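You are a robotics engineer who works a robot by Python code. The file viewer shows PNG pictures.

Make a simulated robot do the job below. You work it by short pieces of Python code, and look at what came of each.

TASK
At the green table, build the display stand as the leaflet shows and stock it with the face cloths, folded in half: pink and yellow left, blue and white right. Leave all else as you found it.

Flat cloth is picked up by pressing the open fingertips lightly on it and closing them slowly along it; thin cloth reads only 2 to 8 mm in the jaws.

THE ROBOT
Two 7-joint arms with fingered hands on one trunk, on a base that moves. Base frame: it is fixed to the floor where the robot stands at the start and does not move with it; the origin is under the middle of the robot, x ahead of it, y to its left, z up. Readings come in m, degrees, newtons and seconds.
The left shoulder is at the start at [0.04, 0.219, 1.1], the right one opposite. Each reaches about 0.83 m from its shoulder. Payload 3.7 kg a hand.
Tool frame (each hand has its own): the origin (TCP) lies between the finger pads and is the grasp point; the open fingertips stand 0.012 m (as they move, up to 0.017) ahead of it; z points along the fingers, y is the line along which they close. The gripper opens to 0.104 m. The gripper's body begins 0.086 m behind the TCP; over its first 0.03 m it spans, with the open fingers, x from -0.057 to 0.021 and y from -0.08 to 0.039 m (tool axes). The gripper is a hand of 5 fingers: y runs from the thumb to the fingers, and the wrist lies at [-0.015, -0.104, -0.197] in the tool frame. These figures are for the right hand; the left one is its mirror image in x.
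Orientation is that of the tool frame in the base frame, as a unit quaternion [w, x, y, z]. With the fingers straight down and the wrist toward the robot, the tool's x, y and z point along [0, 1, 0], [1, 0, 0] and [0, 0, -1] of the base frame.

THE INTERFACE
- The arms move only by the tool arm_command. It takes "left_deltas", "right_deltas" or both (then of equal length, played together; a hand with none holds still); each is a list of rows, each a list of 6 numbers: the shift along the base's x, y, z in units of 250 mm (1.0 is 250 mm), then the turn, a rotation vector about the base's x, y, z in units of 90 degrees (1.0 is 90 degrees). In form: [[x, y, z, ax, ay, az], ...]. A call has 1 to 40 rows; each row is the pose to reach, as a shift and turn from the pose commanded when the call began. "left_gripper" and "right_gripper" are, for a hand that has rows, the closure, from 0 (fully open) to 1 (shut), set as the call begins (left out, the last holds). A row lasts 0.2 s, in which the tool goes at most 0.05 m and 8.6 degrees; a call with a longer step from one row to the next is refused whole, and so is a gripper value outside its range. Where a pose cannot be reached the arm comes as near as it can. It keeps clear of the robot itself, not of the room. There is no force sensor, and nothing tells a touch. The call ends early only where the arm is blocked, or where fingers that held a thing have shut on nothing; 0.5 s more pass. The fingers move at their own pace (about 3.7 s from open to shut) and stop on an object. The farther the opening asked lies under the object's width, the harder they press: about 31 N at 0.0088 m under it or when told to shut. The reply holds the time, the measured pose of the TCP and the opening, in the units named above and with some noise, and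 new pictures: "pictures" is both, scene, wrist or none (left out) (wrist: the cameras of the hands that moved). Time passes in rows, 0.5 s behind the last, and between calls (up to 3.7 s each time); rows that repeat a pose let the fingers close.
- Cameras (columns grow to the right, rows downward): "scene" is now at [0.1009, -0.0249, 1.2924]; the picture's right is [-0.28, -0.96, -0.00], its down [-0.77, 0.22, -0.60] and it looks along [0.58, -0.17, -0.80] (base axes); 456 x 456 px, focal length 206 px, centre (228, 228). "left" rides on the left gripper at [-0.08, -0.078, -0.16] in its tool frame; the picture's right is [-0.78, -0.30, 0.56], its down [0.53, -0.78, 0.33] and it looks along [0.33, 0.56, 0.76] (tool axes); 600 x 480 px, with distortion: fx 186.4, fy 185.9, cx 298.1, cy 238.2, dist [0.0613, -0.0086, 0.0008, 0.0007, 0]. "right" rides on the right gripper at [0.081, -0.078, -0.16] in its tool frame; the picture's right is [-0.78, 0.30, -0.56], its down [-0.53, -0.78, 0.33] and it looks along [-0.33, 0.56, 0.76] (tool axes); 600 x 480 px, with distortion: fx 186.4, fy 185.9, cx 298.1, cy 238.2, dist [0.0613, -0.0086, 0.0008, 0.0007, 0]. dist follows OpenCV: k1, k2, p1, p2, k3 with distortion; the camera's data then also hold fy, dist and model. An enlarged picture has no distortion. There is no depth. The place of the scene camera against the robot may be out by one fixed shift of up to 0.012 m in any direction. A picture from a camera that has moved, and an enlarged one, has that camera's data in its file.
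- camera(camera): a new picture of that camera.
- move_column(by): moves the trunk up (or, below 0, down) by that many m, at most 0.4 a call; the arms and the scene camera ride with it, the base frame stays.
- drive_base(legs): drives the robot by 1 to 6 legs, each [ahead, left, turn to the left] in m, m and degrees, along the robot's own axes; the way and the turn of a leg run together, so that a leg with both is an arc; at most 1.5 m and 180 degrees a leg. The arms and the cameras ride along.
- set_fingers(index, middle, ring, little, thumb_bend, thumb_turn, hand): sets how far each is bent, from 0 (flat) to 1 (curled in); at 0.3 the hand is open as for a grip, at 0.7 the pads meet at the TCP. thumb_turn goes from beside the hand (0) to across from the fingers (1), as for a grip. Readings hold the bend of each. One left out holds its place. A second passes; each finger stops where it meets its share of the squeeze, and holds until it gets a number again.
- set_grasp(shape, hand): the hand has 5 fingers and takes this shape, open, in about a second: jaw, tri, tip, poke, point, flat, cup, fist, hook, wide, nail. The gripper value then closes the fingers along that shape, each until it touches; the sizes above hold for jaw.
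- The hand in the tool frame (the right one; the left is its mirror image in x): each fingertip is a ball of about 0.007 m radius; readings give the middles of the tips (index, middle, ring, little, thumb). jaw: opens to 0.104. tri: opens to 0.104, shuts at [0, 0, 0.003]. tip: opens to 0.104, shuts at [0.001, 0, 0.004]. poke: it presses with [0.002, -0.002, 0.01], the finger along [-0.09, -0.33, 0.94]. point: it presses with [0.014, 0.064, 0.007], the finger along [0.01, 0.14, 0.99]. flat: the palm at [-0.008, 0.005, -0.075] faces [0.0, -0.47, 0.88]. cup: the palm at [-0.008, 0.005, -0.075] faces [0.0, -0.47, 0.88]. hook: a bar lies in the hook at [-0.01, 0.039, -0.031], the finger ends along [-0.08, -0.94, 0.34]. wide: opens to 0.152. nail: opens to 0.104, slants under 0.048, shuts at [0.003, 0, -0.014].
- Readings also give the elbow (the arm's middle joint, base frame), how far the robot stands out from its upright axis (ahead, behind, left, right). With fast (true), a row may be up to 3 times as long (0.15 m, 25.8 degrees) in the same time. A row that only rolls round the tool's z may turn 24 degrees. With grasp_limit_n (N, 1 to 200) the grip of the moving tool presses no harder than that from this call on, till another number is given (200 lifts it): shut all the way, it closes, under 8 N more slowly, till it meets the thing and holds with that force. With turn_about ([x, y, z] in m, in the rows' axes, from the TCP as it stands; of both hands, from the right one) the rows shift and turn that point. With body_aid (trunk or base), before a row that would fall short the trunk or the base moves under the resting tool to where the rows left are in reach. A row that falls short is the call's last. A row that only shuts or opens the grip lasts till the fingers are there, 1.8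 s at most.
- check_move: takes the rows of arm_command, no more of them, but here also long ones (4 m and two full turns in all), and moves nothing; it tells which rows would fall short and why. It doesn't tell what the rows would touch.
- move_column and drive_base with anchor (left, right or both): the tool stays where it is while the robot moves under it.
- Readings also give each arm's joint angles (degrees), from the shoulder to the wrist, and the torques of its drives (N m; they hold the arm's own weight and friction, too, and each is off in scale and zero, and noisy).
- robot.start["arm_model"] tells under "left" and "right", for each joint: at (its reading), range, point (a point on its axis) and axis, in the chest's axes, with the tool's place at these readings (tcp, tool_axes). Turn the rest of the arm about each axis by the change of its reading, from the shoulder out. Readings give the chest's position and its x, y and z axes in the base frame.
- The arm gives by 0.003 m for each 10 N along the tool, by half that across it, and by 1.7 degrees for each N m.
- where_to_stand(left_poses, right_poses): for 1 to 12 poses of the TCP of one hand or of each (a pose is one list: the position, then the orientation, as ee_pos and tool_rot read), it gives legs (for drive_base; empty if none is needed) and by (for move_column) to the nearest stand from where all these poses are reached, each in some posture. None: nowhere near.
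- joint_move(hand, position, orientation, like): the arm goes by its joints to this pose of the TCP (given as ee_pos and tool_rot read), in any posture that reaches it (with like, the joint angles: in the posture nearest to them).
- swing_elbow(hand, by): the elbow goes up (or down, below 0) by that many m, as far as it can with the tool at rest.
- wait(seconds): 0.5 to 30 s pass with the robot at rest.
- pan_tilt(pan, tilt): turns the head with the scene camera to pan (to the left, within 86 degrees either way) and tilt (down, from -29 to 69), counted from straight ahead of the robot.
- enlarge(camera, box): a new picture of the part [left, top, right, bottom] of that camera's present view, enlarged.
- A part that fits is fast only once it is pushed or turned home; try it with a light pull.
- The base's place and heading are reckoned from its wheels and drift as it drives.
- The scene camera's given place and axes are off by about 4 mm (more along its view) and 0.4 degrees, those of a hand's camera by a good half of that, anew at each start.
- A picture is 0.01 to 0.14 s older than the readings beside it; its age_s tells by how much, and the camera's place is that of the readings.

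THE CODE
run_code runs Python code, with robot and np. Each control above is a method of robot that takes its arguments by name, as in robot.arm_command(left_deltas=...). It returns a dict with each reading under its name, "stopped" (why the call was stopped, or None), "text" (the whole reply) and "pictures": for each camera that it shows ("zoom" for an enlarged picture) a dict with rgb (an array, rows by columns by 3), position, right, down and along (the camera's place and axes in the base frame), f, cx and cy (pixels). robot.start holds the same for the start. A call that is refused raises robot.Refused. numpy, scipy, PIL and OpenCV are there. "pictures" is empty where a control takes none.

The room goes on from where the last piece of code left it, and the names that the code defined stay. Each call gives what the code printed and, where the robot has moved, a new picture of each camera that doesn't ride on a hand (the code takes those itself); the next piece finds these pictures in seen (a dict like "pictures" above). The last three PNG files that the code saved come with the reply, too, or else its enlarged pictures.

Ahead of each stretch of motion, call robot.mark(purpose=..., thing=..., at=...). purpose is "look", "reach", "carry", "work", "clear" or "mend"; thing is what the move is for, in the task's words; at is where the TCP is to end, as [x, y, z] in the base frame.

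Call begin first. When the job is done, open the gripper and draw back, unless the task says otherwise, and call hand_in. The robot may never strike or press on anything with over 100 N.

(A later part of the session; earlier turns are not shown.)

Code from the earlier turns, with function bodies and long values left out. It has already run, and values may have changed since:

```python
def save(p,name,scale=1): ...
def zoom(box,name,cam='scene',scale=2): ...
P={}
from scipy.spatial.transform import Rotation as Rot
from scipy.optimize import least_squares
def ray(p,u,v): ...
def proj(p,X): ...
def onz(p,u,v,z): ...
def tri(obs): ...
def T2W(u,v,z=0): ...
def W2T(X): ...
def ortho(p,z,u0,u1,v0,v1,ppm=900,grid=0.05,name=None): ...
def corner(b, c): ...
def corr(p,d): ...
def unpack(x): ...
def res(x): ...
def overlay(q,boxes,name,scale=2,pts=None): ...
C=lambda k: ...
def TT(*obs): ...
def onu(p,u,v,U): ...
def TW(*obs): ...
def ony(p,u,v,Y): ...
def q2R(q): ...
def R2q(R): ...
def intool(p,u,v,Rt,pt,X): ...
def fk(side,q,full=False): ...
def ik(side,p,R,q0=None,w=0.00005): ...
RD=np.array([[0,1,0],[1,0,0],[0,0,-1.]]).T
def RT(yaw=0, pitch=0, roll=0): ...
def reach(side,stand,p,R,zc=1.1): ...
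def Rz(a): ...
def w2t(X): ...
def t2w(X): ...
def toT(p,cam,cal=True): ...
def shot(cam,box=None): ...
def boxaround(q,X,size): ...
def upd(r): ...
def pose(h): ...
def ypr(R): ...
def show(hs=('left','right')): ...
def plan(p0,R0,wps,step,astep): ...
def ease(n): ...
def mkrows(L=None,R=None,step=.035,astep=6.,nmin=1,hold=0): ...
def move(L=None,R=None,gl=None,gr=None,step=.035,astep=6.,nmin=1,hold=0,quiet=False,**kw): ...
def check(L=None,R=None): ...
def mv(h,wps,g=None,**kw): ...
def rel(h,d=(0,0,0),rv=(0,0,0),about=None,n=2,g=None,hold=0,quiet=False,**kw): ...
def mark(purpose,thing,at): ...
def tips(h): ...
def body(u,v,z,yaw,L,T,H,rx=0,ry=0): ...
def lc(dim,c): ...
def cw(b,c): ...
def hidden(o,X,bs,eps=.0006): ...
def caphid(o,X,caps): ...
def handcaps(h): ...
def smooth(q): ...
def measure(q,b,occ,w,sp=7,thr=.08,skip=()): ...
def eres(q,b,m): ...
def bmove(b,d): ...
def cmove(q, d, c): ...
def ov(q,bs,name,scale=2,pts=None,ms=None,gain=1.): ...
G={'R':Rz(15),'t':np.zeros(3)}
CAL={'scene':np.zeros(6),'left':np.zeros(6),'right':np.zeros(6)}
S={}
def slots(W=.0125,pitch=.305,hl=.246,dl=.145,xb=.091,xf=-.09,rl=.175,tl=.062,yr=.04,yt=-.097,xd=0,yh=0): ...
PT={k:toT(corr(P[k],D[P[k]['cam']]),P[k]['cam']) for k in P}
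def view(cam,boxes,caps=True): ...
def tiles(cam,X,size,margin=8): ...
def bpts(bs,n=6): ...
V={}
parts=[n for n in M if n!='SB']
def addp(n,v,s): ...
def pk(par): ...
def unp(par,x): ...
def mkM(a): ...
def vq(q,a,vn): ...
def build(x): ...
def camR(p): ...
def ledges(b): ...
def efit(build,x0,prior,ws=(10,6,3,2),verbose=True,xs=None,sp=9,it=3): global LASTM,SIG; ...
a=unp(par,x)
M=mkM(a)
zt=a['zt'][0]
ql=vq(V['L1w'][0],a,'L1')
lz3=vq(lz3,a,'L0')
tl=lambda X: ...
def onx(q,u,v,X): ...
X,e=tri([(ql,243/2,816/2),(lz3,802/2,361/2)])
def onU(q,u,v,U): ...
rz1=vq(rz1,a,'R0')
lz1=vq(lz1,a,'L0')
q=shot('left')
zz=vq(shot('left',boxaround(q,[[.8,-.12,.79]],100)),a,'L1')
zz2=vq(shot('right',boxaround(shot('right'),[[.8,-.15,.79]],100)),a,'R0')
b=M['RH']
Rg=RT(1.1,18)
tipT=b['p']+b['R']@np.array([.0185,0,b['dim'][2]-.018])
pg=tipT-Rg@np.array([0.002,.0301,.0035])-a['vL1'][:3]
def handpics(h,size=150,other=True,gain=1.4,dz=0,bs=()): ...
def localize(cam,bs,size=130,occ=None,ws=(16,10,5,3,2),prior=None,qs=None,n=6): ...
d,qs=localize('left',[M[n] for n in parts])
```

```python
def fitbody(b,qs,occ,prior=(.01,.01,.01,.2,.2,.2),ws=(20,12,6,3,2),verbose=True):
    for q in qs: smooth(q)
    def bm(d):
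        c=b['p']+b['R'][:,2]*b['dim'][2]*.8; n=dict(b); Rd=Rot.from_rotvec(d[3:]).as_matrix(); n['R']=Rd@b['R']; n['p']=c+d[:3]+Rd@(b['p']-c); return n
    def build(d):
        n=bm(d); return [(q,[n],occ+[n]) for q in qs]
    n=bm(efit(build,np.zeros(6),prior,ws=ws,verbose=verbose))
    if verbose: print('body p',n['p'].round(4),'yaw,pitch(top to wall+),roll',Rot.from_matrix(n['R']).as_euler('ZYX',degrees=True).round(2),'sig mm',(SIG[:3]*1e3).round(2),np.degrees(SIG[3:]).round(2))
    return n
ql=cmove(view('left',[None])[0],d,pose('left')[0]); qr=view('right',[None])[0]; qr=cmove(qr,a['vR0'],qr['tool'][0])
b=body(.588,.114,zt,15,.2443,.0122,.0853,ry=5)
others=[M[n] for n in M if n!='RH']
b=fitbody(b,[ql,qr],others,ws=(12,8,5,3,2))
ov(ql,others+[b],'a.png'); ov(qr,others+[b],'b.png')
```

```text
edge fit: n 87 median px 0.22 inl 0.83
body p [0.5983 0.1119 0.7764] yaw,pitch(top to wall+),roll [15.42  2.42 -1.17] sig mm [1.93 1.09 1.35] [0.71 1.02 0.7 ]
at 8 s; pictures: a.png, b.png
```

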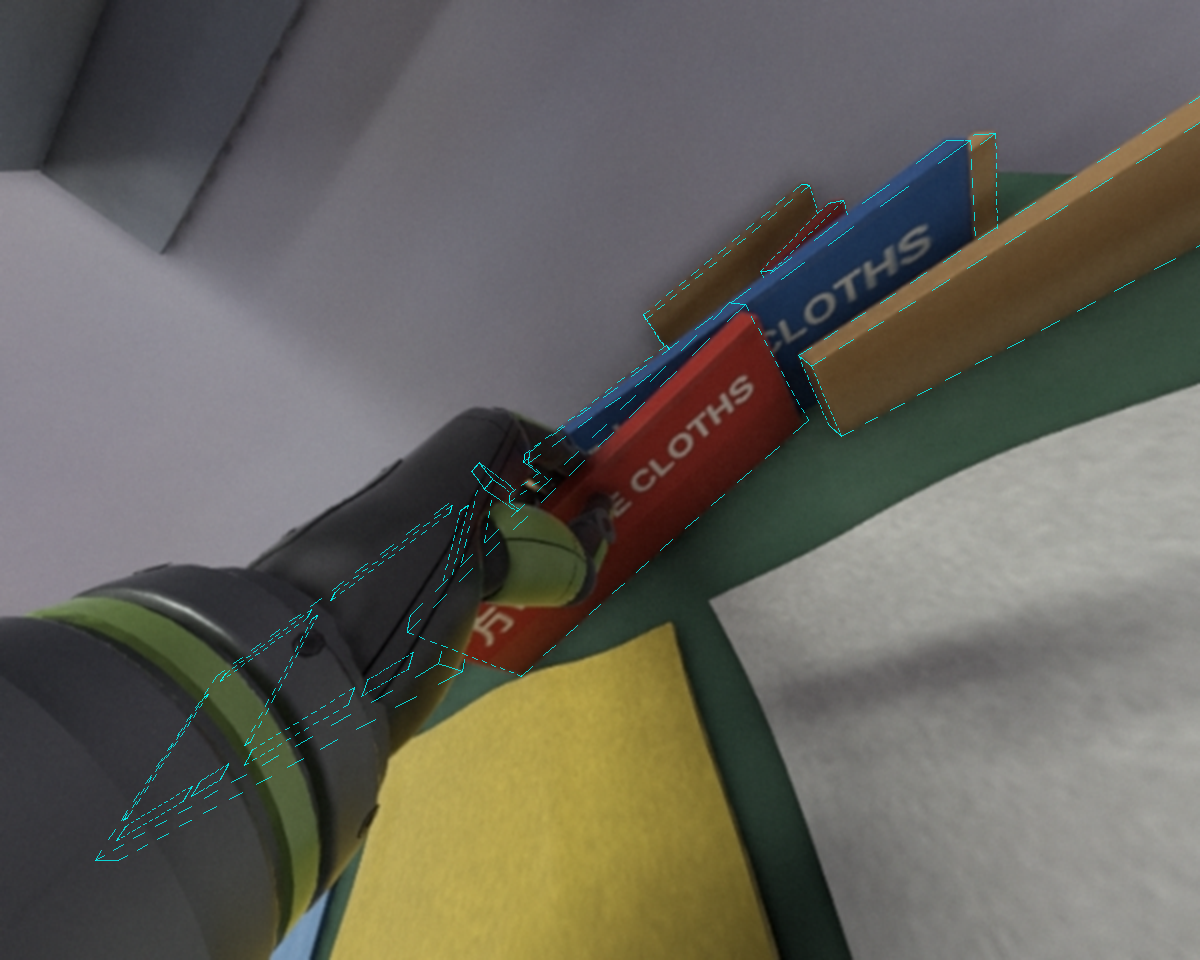

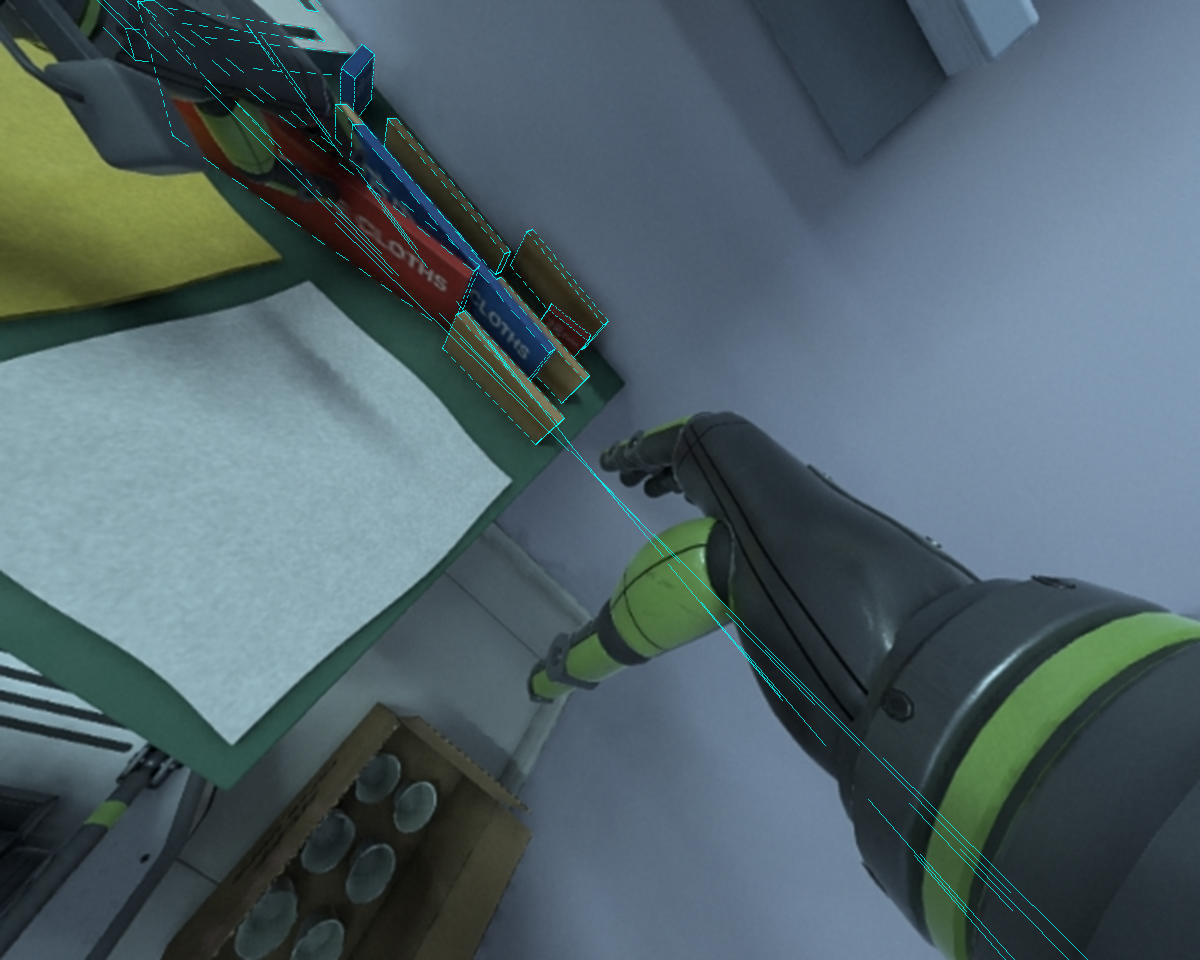

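```python
M.pop('RH'); HD={}
p,R=pose('left'); HD['left']=dict(b,p=R.T@(b['p']-p),R=R.T@b['R'])
def held(h):
    p,R=pose(h); return dict(HD[h],p=p+R@HD[h]['p'],R=R@HD[h]['R'])
def sethold(h,b):
    p,R=pose(h); HD[h]=dict(b,p=R.T@(b['p']-p),R=R.T@b['R'])
def toolfor(h,pb,Rb):
    R=Rb@HD[h]['R'].T; return np.array(pb)-R@HD[h]['p'],R
pc,Rc=toolfor('left',w2t([.50,.19,.85]),Rz(15)); print(pc,ypr(Rc))
mark('carry','red header',pc)
r=move(L=[(p+[-.003,.004,.02],R),(p+[-.02,.03,.06],Rz(-4)@R),(pc,Rc)],step=.03)
print(S['left_bend'],np.array(S['left_fingertips']))
qs=view('left',tiles('left',bpts([held('left')],10),130)); 
b=fitbody(held('left'),qs,[]); sethold('left',b); print(HD['left']['p'],Rot.from_matrix(RD@HD['left']['R']).as_euler('ZYX',degrees=True))
ov(shot('left'),[b],'a.png'); ov(shot('scene'),[b],'b.png')
```

```text
[0.4036 0.3117 0.9056] [-0.1894 19.8363  1.8483]
left T [0.404  0.3122 0.9063] ypr [ 0.1  20.    1.65] w 0.0106 q [53.0, 65.1, -58.0, 133.7, 31.4, -63.0, 56.6] elbow [0.03 0.53 1.02]
[0.48, 0.52, 0.57, 0.5, 0.77, 1.0] [[-0.005   0.0358  0.0042]
 [ 0.0117  0.0292  0.004 ]
 [ 0.0275  0.0242 -0.0004]
 [ 0.0429  0.0349 -0.0123]
 [-0.0084  0.0158 -0.0108]]
edge fit: n 432 median px 0.13 inl 0.81
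body p [0.4388 0.3177 0.8494] yaw,pitch(top to wall+),roll [20.88 -8.1   0.68] sig mm [0.32 0.18 0.16] [0.08 0.13 0.1 ]
[0.0036 0.0133 0.0655] [20.6422 11.198   6.2073]
at 11 s; pictures: scene, a.png, b.png
```

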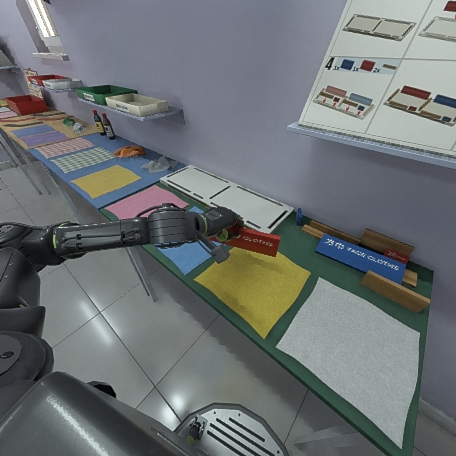

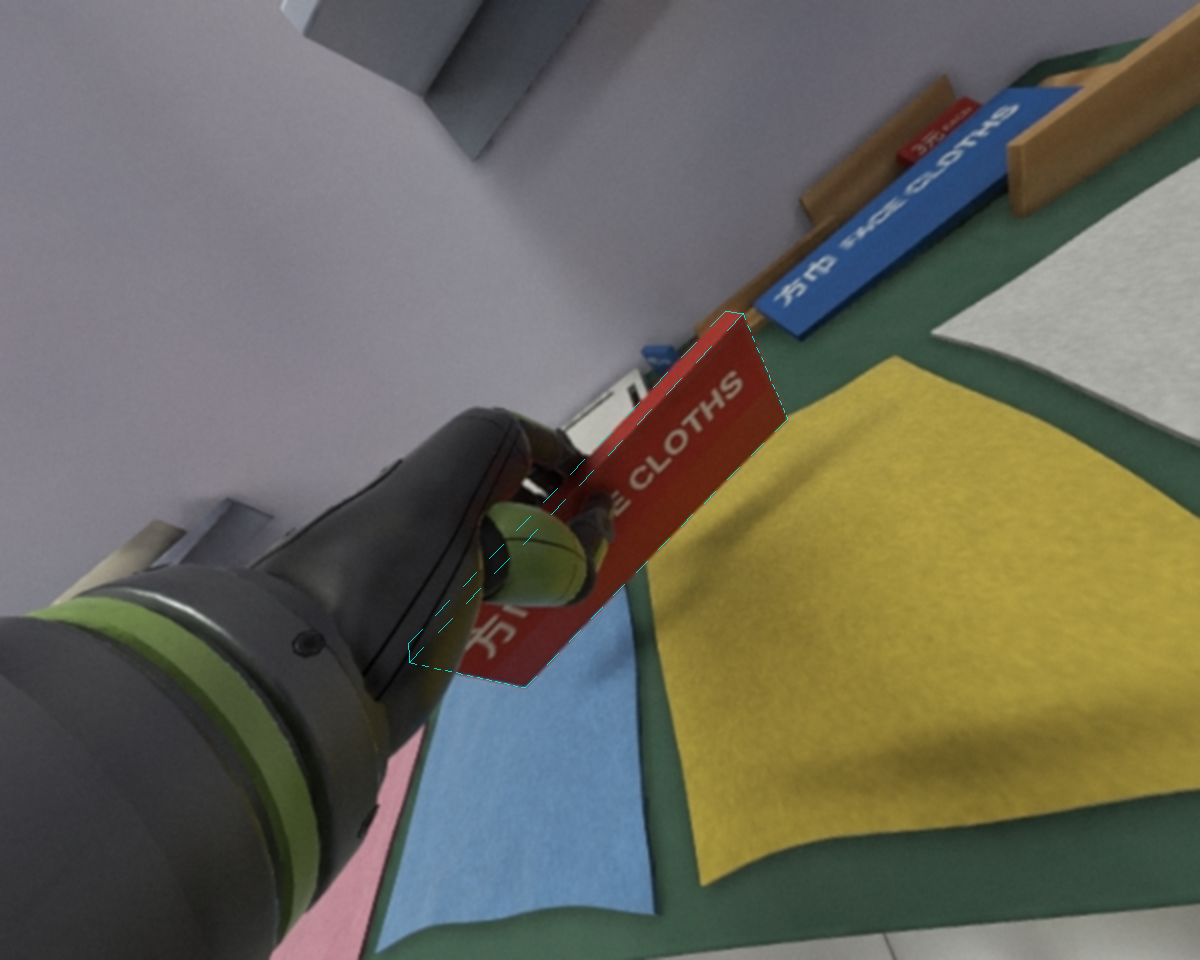

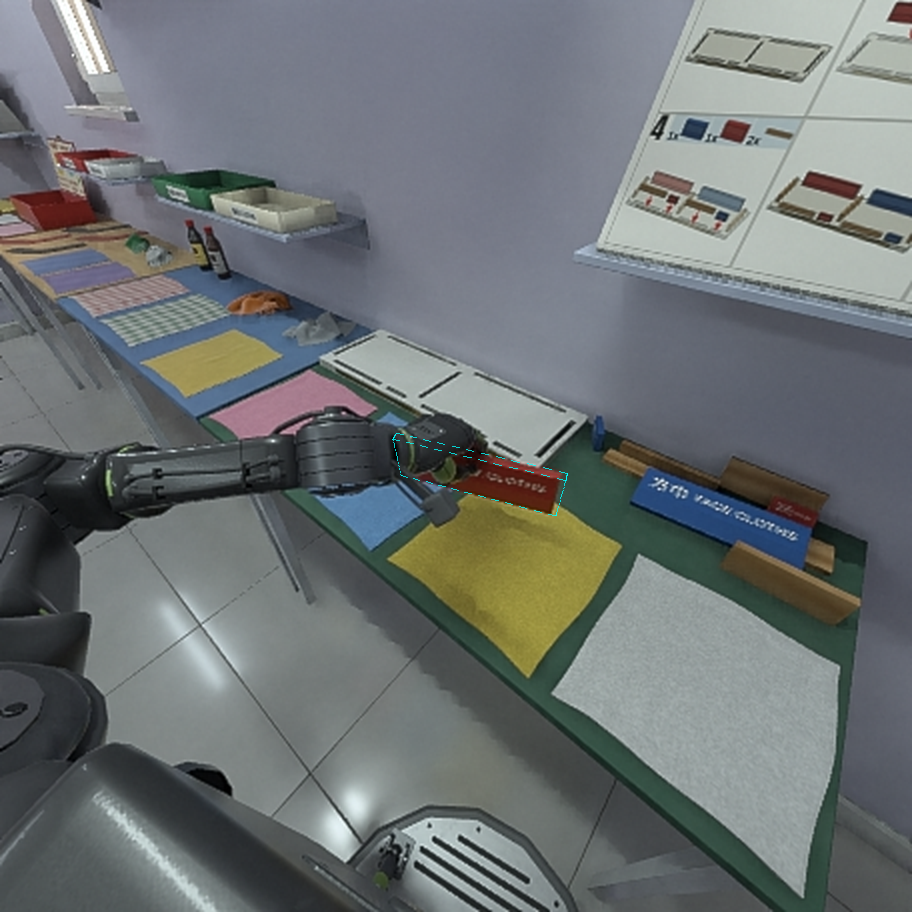

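```python
c=[[.69,-.02,.79]]
zs=cmove(shot('scene',boxaround(shot('scene'),c,150)),a['vS1'],np.array(shot('scene')['position'])); ov(zs,[],'a.png',gain=1.4)
zr=shot('right',boxaround(shot('right'),c,170)); zr=cmove(zr,a['vR0'],zr['tool'][0]); ov(zr,[],'b.png',gain=1.5)
zl=shot('left',boxaround(shot('left'),[[.69,-.05,.79]],260)); ov(zl,[],'c.png',gain=1.5)
```

```text
at 11 s; pictures: a.png, b.png, c.png
```

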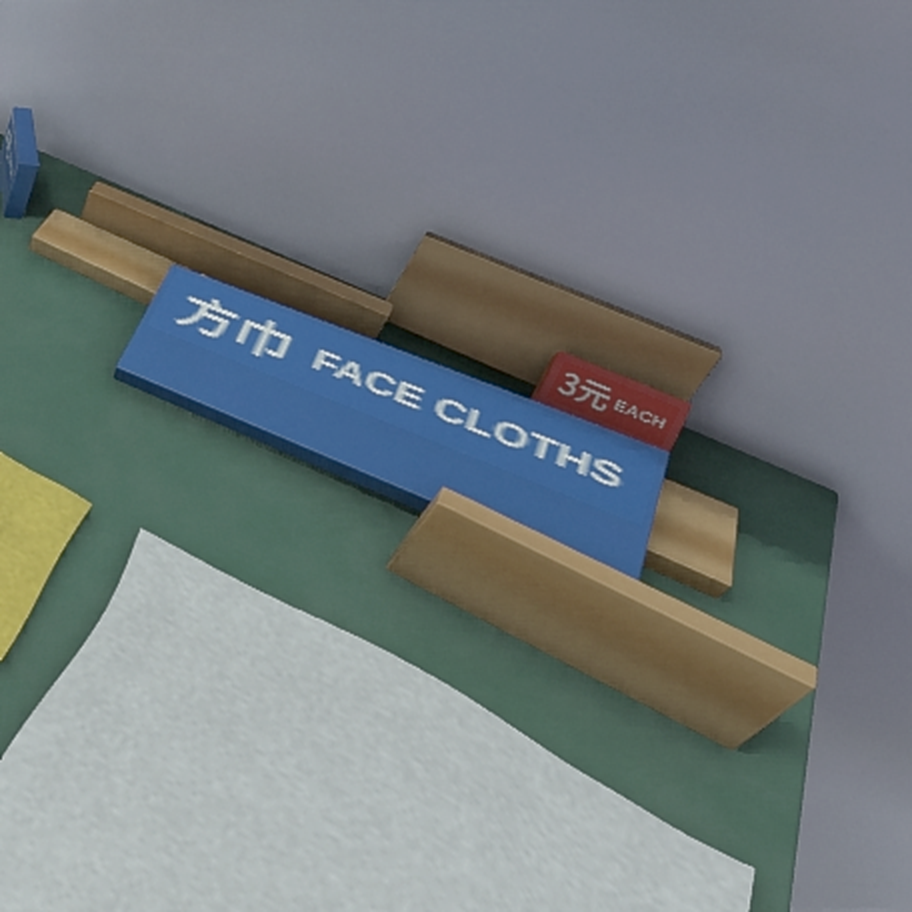

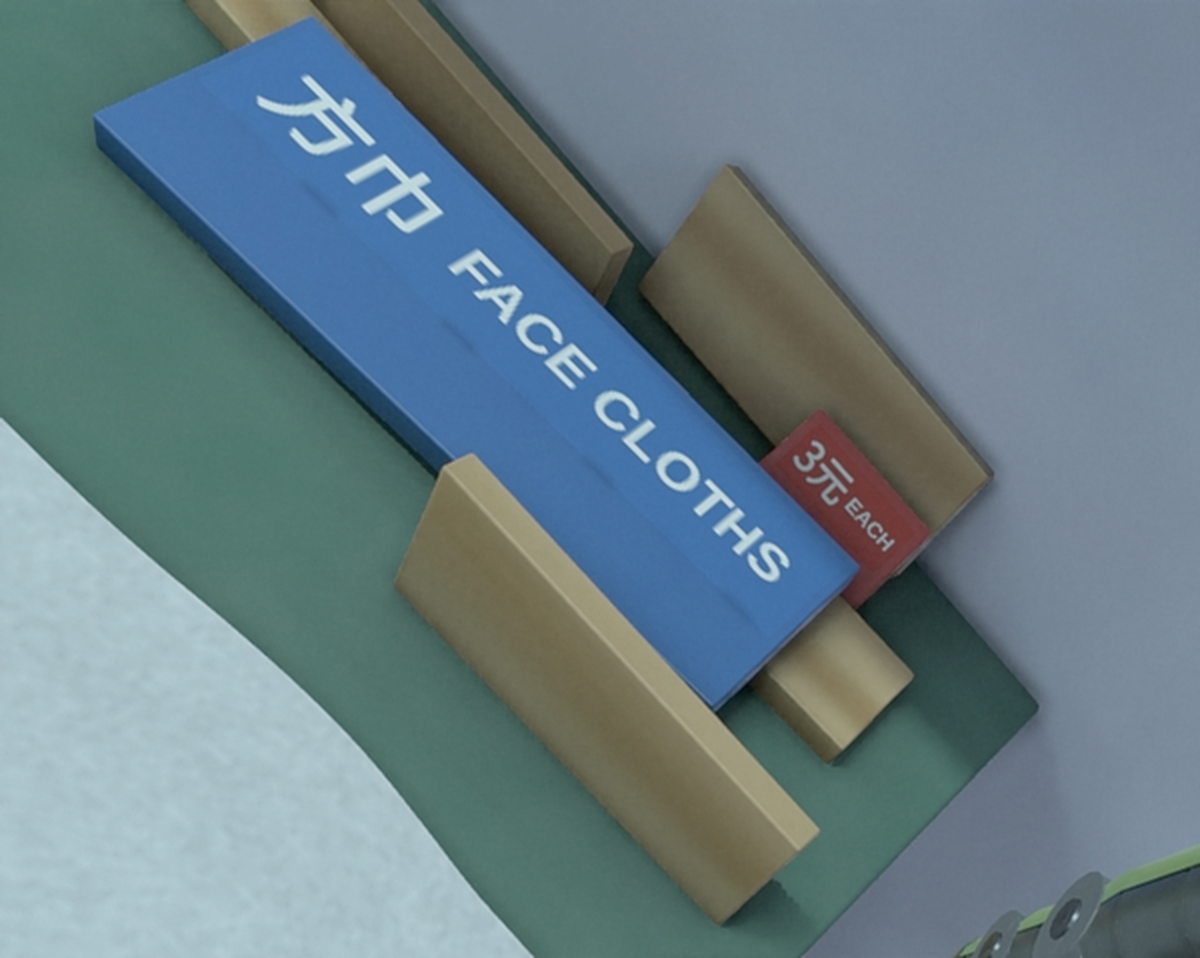

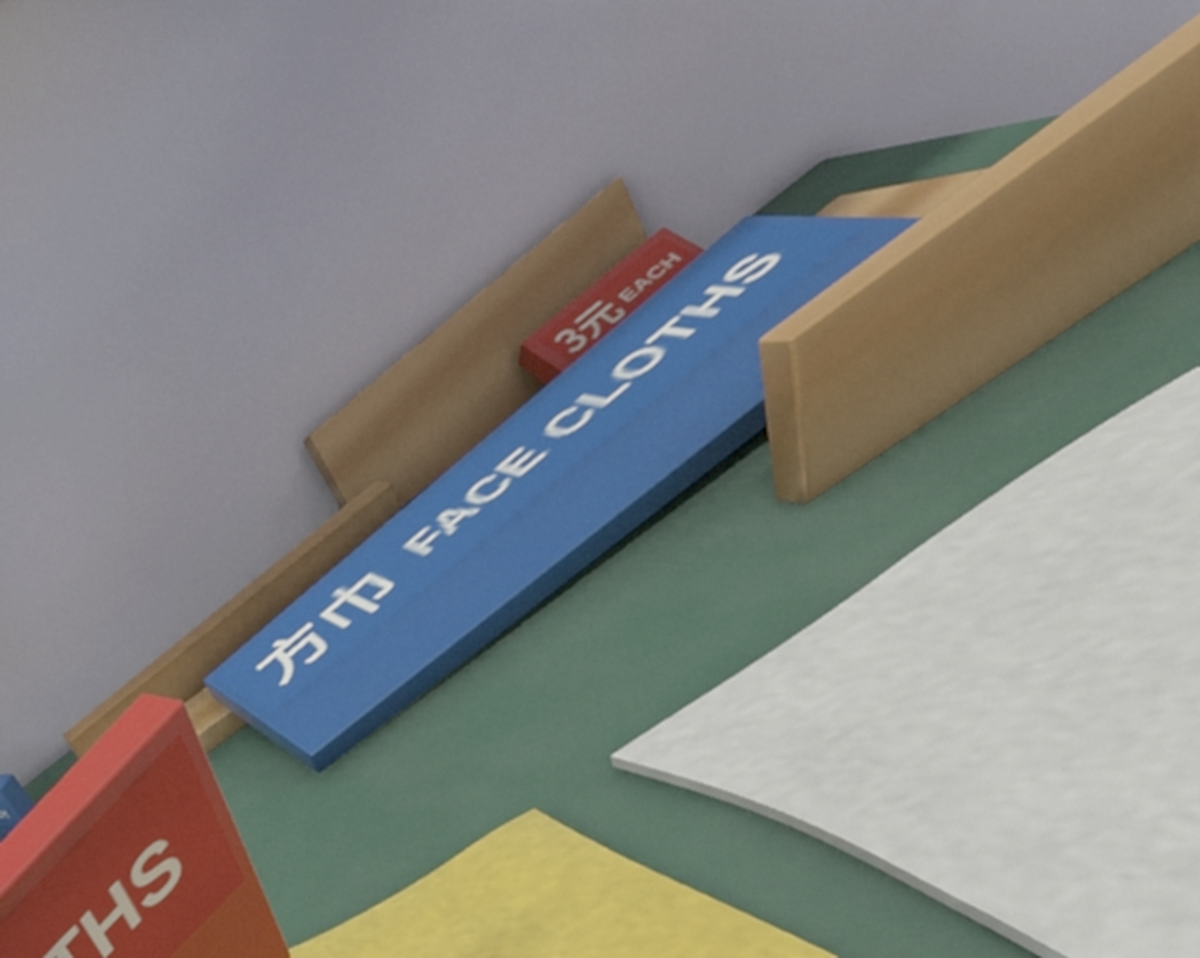

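```python
def pnp(b,obs):
    def f(d):
        n=bmove(b,d); return np.r_[np.concatenate([proj(q,cw(n,c))[0]-np.array(uv)/2 for q,cs in obs for c,uv in cs.items()]),d[:3]/.05,d[3:]/.5]
    s=least_squares(f,np.zeros(6)); print('pnp rms',np.sqrt(np.mean(s.fun**2)).round(2)); return bmove(b,s.x)
def rebody(n,u,v,z,yaw,ry):
    d=M[n]['dim']; return body(u,v,z,yaw,d[1],d[0],d[2],ry=ry)
N={}
N['BH']=pnp(rebody('BH',.655,.022,zt+.006,-1,75),[(zr,dict(LFb=(93,115),LFt=(313,15),RFt=(859,567),RFb=(714,709),LBb=(97,145))),(zs,dict(LFb=(116,367),LFt=(175,264),RFt=(669,452)))])
N['D2']=pnp(rebody('D2',.696,-.07,zt+.006,1,90),[(zr,dict(RFb=(836,743),RFt=(914,677),RBb=(831,764))),(zs,dict(RFb=(732,582),RFt=(739,510),RBb=(725,597)))])
N['R1']=pnp(rebody('R1',.713,.137,zt+.006,0,90),[(zs,dict(LFb=(33,237),LFt=(57,210),LBb=(32,250)))])
N['D3']=pnp(rebody('D3',.793,-.034,zt+.002,0,20),[(zr,dict(LFt=(729,165),RFt=(989,480),LFb=(640,288))),(zs,dict(LFt=(427,236),RFt=(719,352)))])
N['RT']=pnp(rebody('RT',.76,-.077,zt+.005,0,60),[(zr,dict(LFt=(819,410),RFt=(931,535))),(zs,dict(LFt=(556,353),RFt=(690,402))),(zl,dict(LFt=(521,343),RFt=(665,229)))])
M.update(N); allb=list(M.values())
stat=[M[n] for n in('D1','R2','BT','SB')]
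Vr=view('right',tiles('right',bpts([M[n] for n in M if n!='SB']),110)); Vr=[cmove(q,a['vR0'],q['tool'][0]) for q in Vr]
Vs=view('scene',tiles('scene',bpts([M[n] for n in M if n!='SB']),76)); ds,Vs=localize('scene',stat,occ=allb,qs=[cmove(q,a['vS1'],np.array(q['position'])) for q in Vs],ws=(8,5,3,2))
for n in N:
    print(n); M[n]=fitbody(M[n],Vr+Vs,[M[k] for k in M if k!=n],prior=(.004,.004,.004,.1,.1,.1),ws=(10,6,4,2))
    print({c:cw(M[n],c).round(3).tolist() for c in('LFb','RFb','LFt','RFt','LBt','LBb')})
ov(zr,list(M.values()),'a.png',gain=1.4);ov(zs,list(M.values()),'b.png',gain=1.4)
```

```text
pnp rms 0.51
pnp rms 0.82
pnp rms 0.23
pnp rms 0.41
pnp rms 1.18
edge fit: n 549 median px 0.17 inl 0.99
scene true-told mm [ 0.6 -0.5  0.4] deg [0.03 0.06 0.  ] sig [0.72 1.22 0.85]
BH
edge fit: n 622 median px 0.16 inl 0.92
body p [0.6492 0.0166 0.7809] yaw,pitch(top to wall+),roll [ -7.05  78.83 -10.6 ] sig mm [0.19 0.07 0.16] [0.1  0.09 0.11]
{'LFb': [0.641, 0.139, 0.782], 'RFb': [0.655, -0.105, 0.791], 'LFt': [0.724, 0.144, 0.799], 'RFt': [0.739, -0.1, 0.807], 'LBt': [0.727, 0.144, 0.787], 'LBb': [0.643, 0.138, 0.771]}
D2
edge fit: n 144 median px 0.37 inl 0.8
body p [ 0.6895 -0.0722  0.7654] yaw,pitch(top to wall+),roll [-91.04  75.88 -93.63] sig mm [0.7  0.25 0.65] [0.54 0.53 0.4 ]
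{'LFb': [0.686, -0.002, 0.754], 'RFb': [0.693, -0.14, 0.789], 'LFt': [0.741, 0.001, 0.753], 'RFt': [0.747, -0.137, 0.788], 'LBt': [0.741, -0.002, 0.741], 'LBb': [0.686, -0.005, 0.742]}
R1
edge fit: n 102 median px 0.69 inl 0.69
body p [0.7265 0.1428 0.7653] yaw,pitch(top to wall+),roll [-38.6   81.63 -35.55] sig mm [2.41 0.7  2.21] [1.5  0.98 1.54]
{'LFb': [0.731, 0.229, 0.764], 'RFb': [0.721, 0.057, 0.779], 'LFt': [0.764, 0.228, 0.768], 'RFt': [0.754, 0.056, 0.783], 'LBt': [0.765, 0.227, 0.756], 'LBb': [0.732, 0.228, 0.752]}
D3
edge fit: n 414 median px 0.2 inl 0.78
body p [ 0.7931 -0.0336  0.7736] yaw,pitch(top to wall+),roll [ 0.83 20.49  0.41] sig mm [0.49 0.16 0.33] [0.42 0.44 0.64]
{'LFb': [0.787, 0.038, 0.776], 'RFb': [0.788, -0.105, 0.775], 'LFt': [0.806, 0.037, 0.827], 'RFt': [0.807, -0.105, 0.826], 'LBt': [0.817, 0.038, 0.823], 'LBb': [0.798, 0.038, 0.772]}
RT
edge fit: n 155 median px 0.22 inl 0.9
body p [ 0.7509 -0.0757  0.7774] yaw,pitch(top to wall+),roll [ 3.1  61.17  0.98] sig mm [0.51 0.12 0.39] [0.62 1.55 0.74]
{'LFb': [0.747, -0.046, 0.783], 'RFb': [0.749, -0.106, 0.783], 'LFt': [0.786, -0.044, 0.804], 'RFt': [0.788, -0.105, 0.804], 'LBt': [0.792, -0.044, 0.794], 'LBb': [0.753, -0.045, 0.772]}
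at 11 s; pictures: a.png, b.png
```

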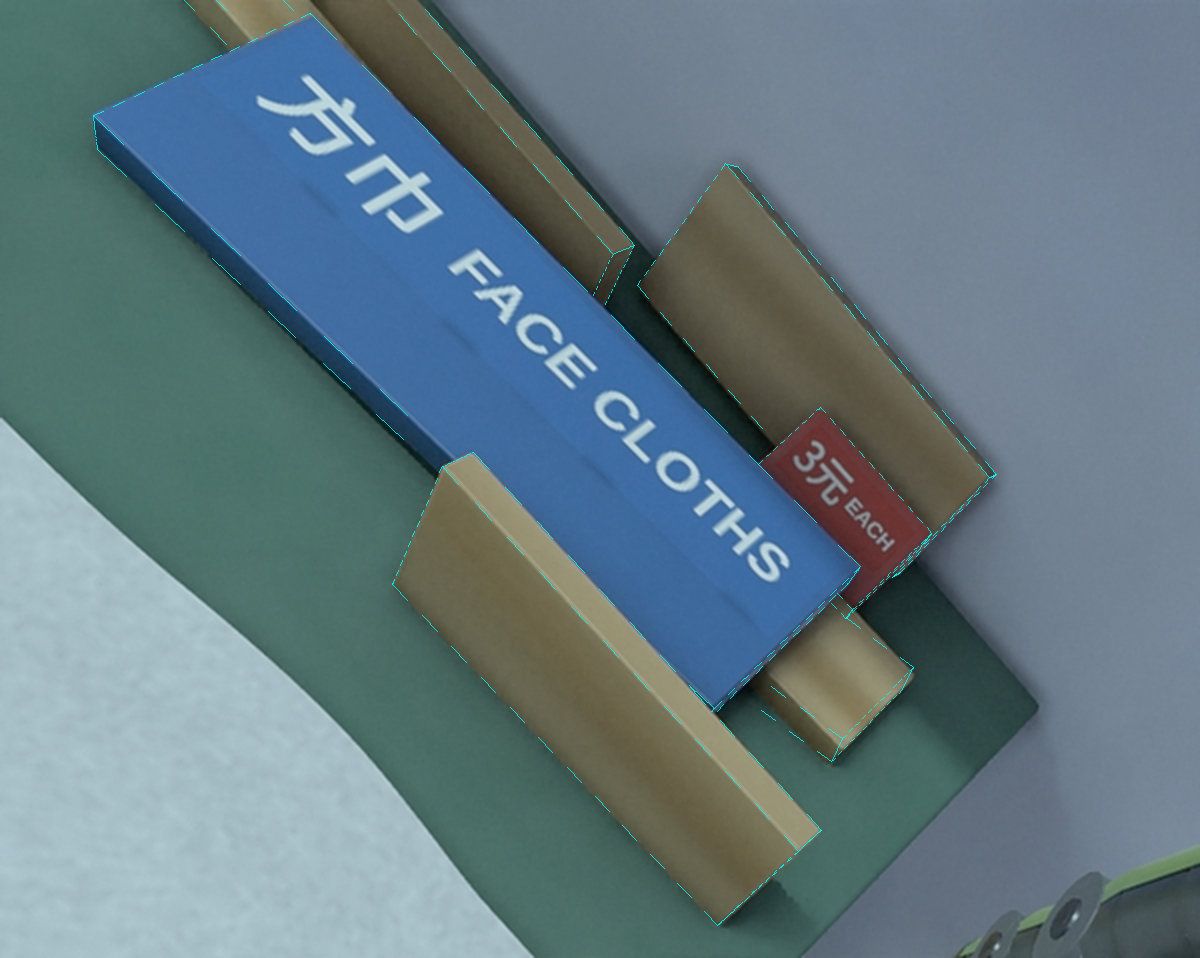

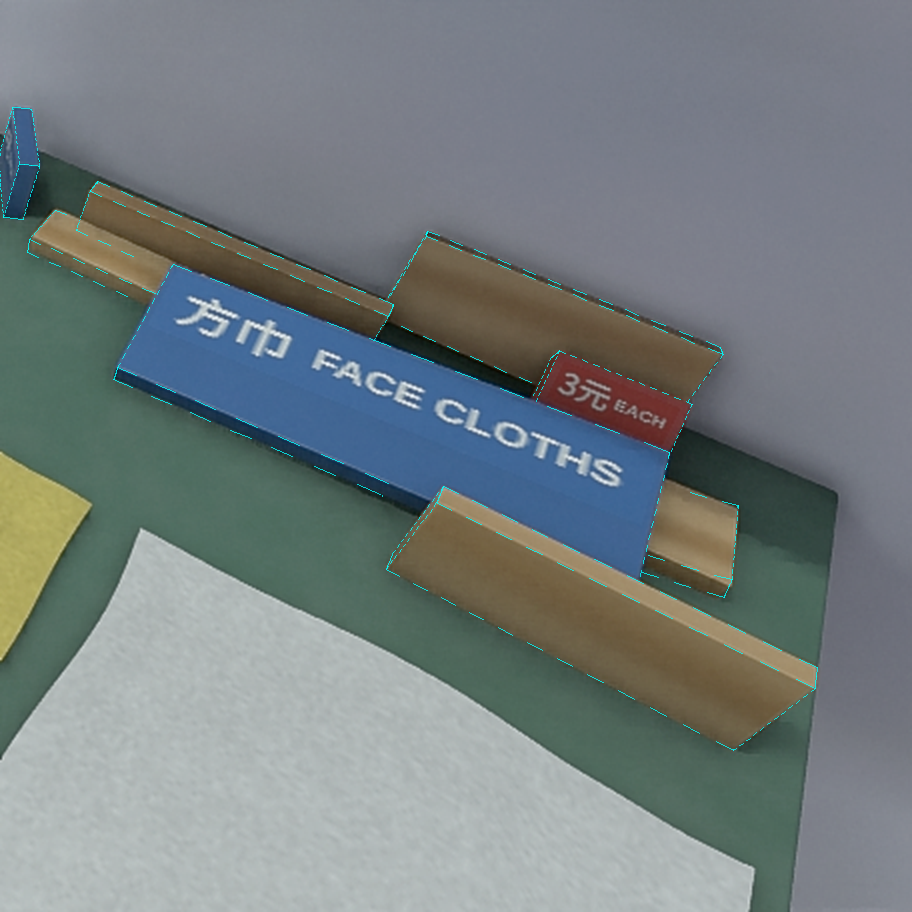

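```python
M['D2']=rebody('D2',.6965,-.071,zt+.0061,1.5,90); M['R1']=rebody('R1',.713,.137,zt+.0061,-.2,90)
def basepose():
    x,y,h=S['robot x, y, heading']; p=w2t([x,y,0]); return p[:2],h+np.degrees(np.arctan2(G['R'][1,0],G['R'][0,0]))
def drive(u,v,head=0.,**kw):
    p,h=basepose(); d=np.array([u-p[0],v-p[1],0]); dh=head-h; a_=np.radians(dh)
    w=Rz(-(h+dh/2))@d/(np.sinc(a_/2/np.pi)); r=upd(robot.drive_base(legs=[[float(w[0]),float(w[1]),float(dh)]],**kw)); print('base',basepose()); return r
print(basepose())
mark('carry','red header',[.61,.70,.906])
r=drive(.11,.52,0)
show()
r=upd(robot.pan_tilt(pan=8,tilt=42))
ov(shot('scene'),list(M.values())+[held('left')],'a.png')
```

```text
(array([0.0023, 0.0008]), np.float64(15.100000000000001))
base (array([0.1078, 0.534 ]), np.float64(0.7000000000000011))
left T [0.5766 0.7339 0.9062] ypr [-14.41  19.93   1.71] w 0.0106 q [52.9, 65.1, -58.1, 133.7, 31.3, -63.0, 56.5] elbow [0.27 1.03 1.02]
right T [0.4806 0.2197 0.9725] ypr [ 0.87 -0.29  0.37] w 0.1037 q [9.9, 101.4, 2.1, 136.8, 78.5, -65.1, 52.1] elbow [0.16 0.   1.17]
at 16 s; pictures: scene, a.png
```

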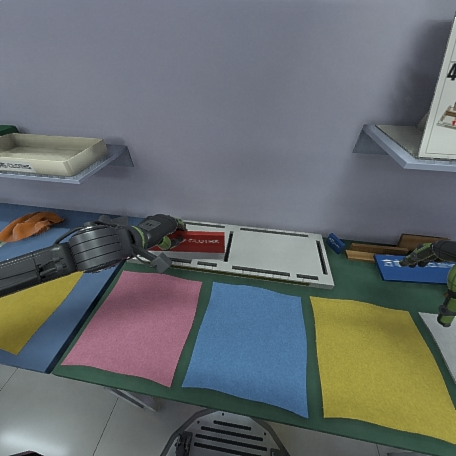

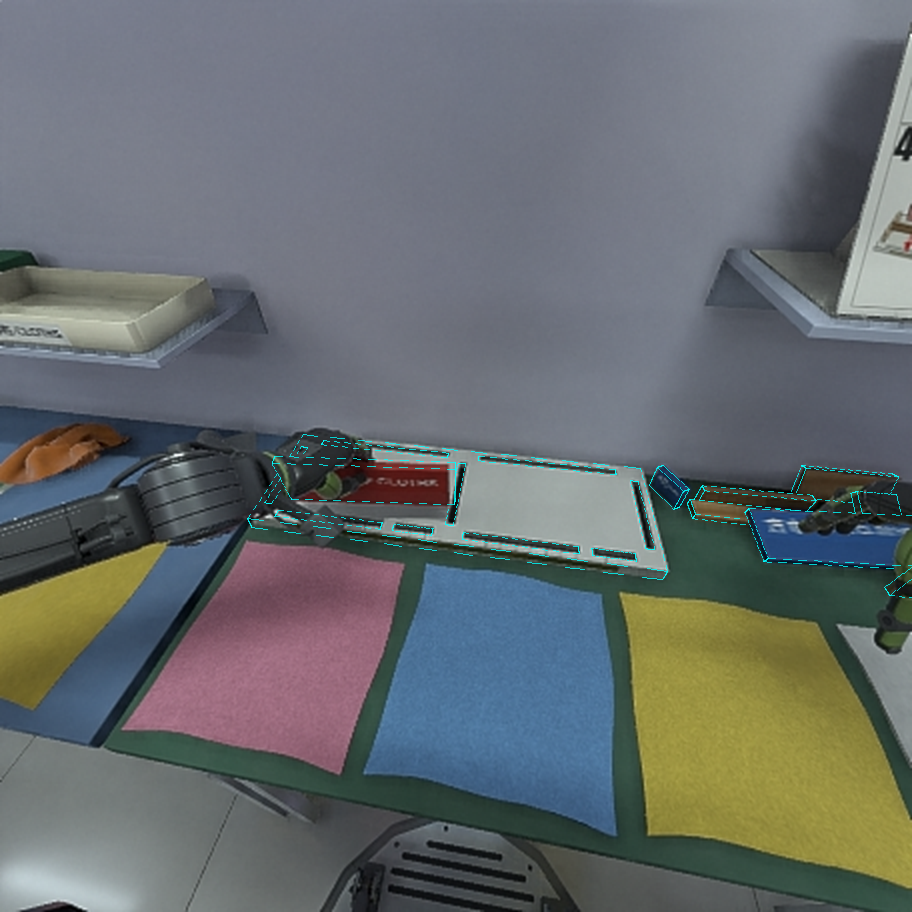

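```python
allb=list(M.values())+[held('left')]
stat=[M[n] for n in('SB','BT','R2','BH','D3')]
ds,Vs=localize('scene',stat,76,occ=allb,prior=[.01]*3+[.01]*3,ws=(30,16,8,4,2))
dr,Vr=localize('right',stat,120,occ=allb,prior=[.01]*3+[.01]*3,ws=(30,16,8,4,2))
dl,Vl=localize('left',[M['SB']],120,occ=allb,prior=[.01]*3+[.01]*3,ws=(30,16,8,4,2))
qs=cmove(shot('scene'),ds,np.array(shot('scene')['position']))
print(tri([(qs,157/2,368/2),(PT['s2'],297/2,245/2)]),tri([(qs,267/2,334/2),(PT['s2'],369/2,248/2)]),tri([(qs,254/2,291/2),(PT['s2'],362/2,219/2)]))
ql=shot('left'); ov(cmove(ql,dl,ql['tool'][0]),allb,'a.png'); qr=shot('right'); ov(cmove(qr,dr,qr['tool'][0]),allb,'b.png')
```

```text
edge fit: n 1543 median px 0.14 inl 0.95
scene true-told mm [-3.8  0.4  0.1] deg [-0.12 -0.08  0.39] sig [0.25 0.45 0.57]
edge fit: n 1477 median px 0.22 inl 0.89
right true-told mm [-0.9  3.4 -0.3] deg [-0.01 -0.04  0.49] sig [0.13 0.17 0.19]
edge fit: n 790 median px 0.45 inl 0.69
left true-told mm [-2.8  8.9  6.7] deg [ 0.03  0.92 -1.02] sig [0.33 0.2  0.5 ]
(array([0.6561, 1.0305, 1.0256]), [0.0102, 0.0102]) (array([0.8252, 0.9696, 0.9969]), [0.0062, 0.0062]) (array([0.8124, 0.9617, 1.0702]), [0.0015, 0.0015])
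at 16 s; pictures: a.png, b.png
```

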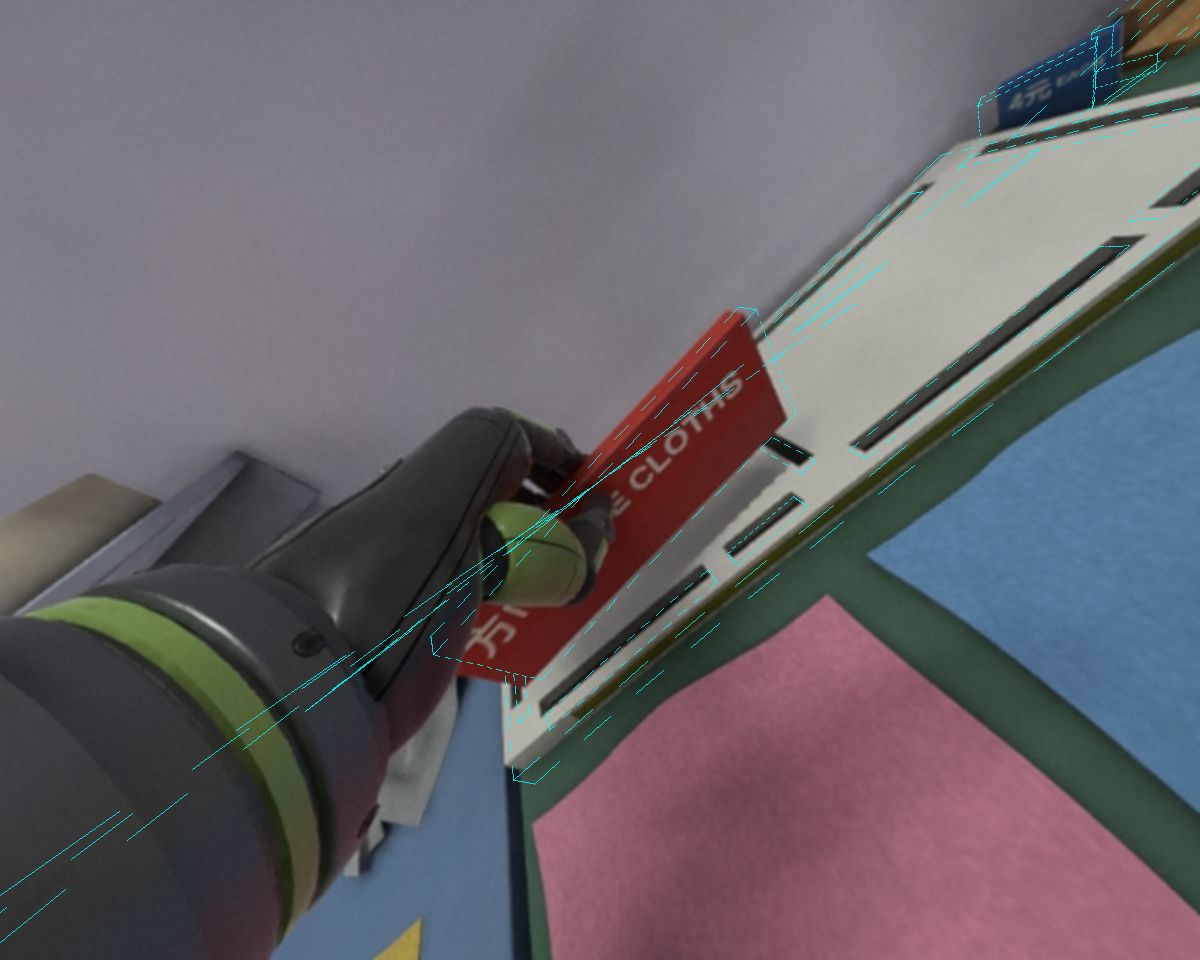

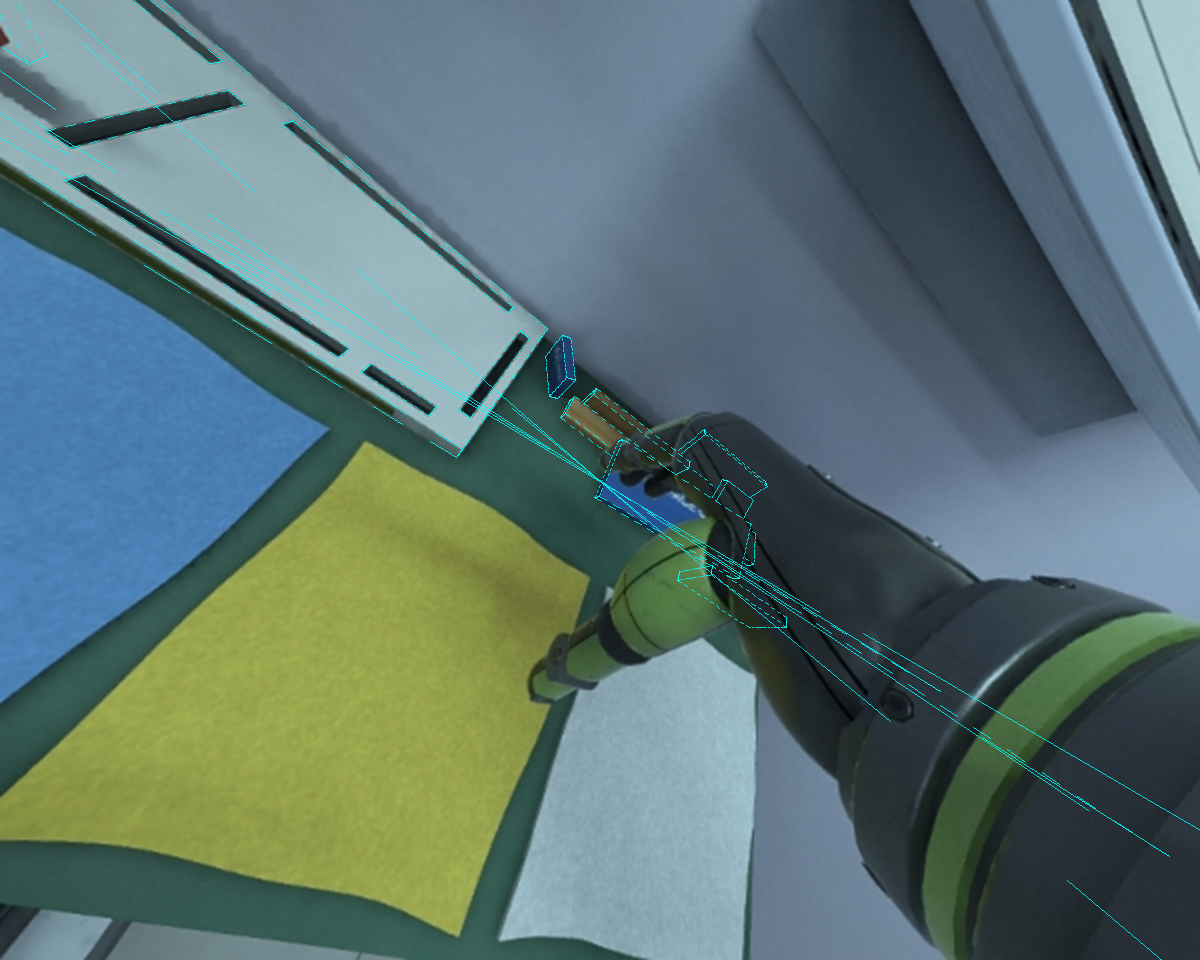

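```python
_proj=proj
def proj(p,X):
    X=np.atleast_2d(np.array(X,float)); uv=_proj(p,X)
    if 'dist' in p:
        c=(X-np.array(p['position']))@camR(p); bad=(c[:,2]<1e-3)|((c[:,0]**2+c[:,1]**2)>5.5*c[:,2]**2); uv[bad]=-9000
    return uv
def regauge(d,c):
    Rd=Rz(np.degrees(d[5])); G['t']=c+Rd@(G['t']-c)+np.r_[d[:2],0]; G['R']=Rd@G['R']
regauge(dr-a['vR0'],pose('right')[0])
allb=list(M.values())+[held('left')]
dl,Vl=localize('left',[M['SB']],120,occ=allb,prior=[.003]*3+[.005]*3,ws=(16,8,4,2))
ql=shot('left'); ov(cmove(ql,dl,ql['tool'][0]),allb,'a.png')
qs=view('left',tiles('left',bpts([held('left')],10),120)); 
b=fitbody(held('left'),qs,[],ws=(8,4,2)); sethold('left',b); print(HD['left']['p'],Rot.from_matrix(RD@HD['left']['R']).as_euler('ZYX',degrees=True))
qs=shot('scene'); 
def onV(q,u,v,Y):
    o,d=ray(q,u,v); return o+d*(Y-o[1])/d[1]
print([onV(qs,u/2,v/2,.963).round(3) for u,v in[(157,368),(157,358),(254,291),(267,334),(215,331)]])
ov(shot('scene',[70,130,150,210]),[],'b.png',gain=1.3)
```

```text
edge fit: n 2100 median px 0.27 inl 0.93
left true-told mm [-2.6  4.4 -1.4] deg [-0.17  0.08  0.16] sig [0.07 0.09 0.09]
edge fit: n 409 median px 0.11 inl 0.92
body p [0.6089 0.7356 0.8474] yaw,pitch(top to wall+),roll [ 6.76 -7.45  0.55] sig mm [0.51 0.27 0.33] [0.13 0.14 0.14]
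[0.0034 0.0146 0.0677] [20.5747 11.8047  5.9757]
[array([0.585, 0.963, 1.062]), array([0.592, 0.963, 1.071]), array([0.81 , 0.963, 1.069]), array([0.808, 0.963, 0.999]), array([0.697, 0.963, 1.056])]
at 16 s; pictures: a.png, b.png
```

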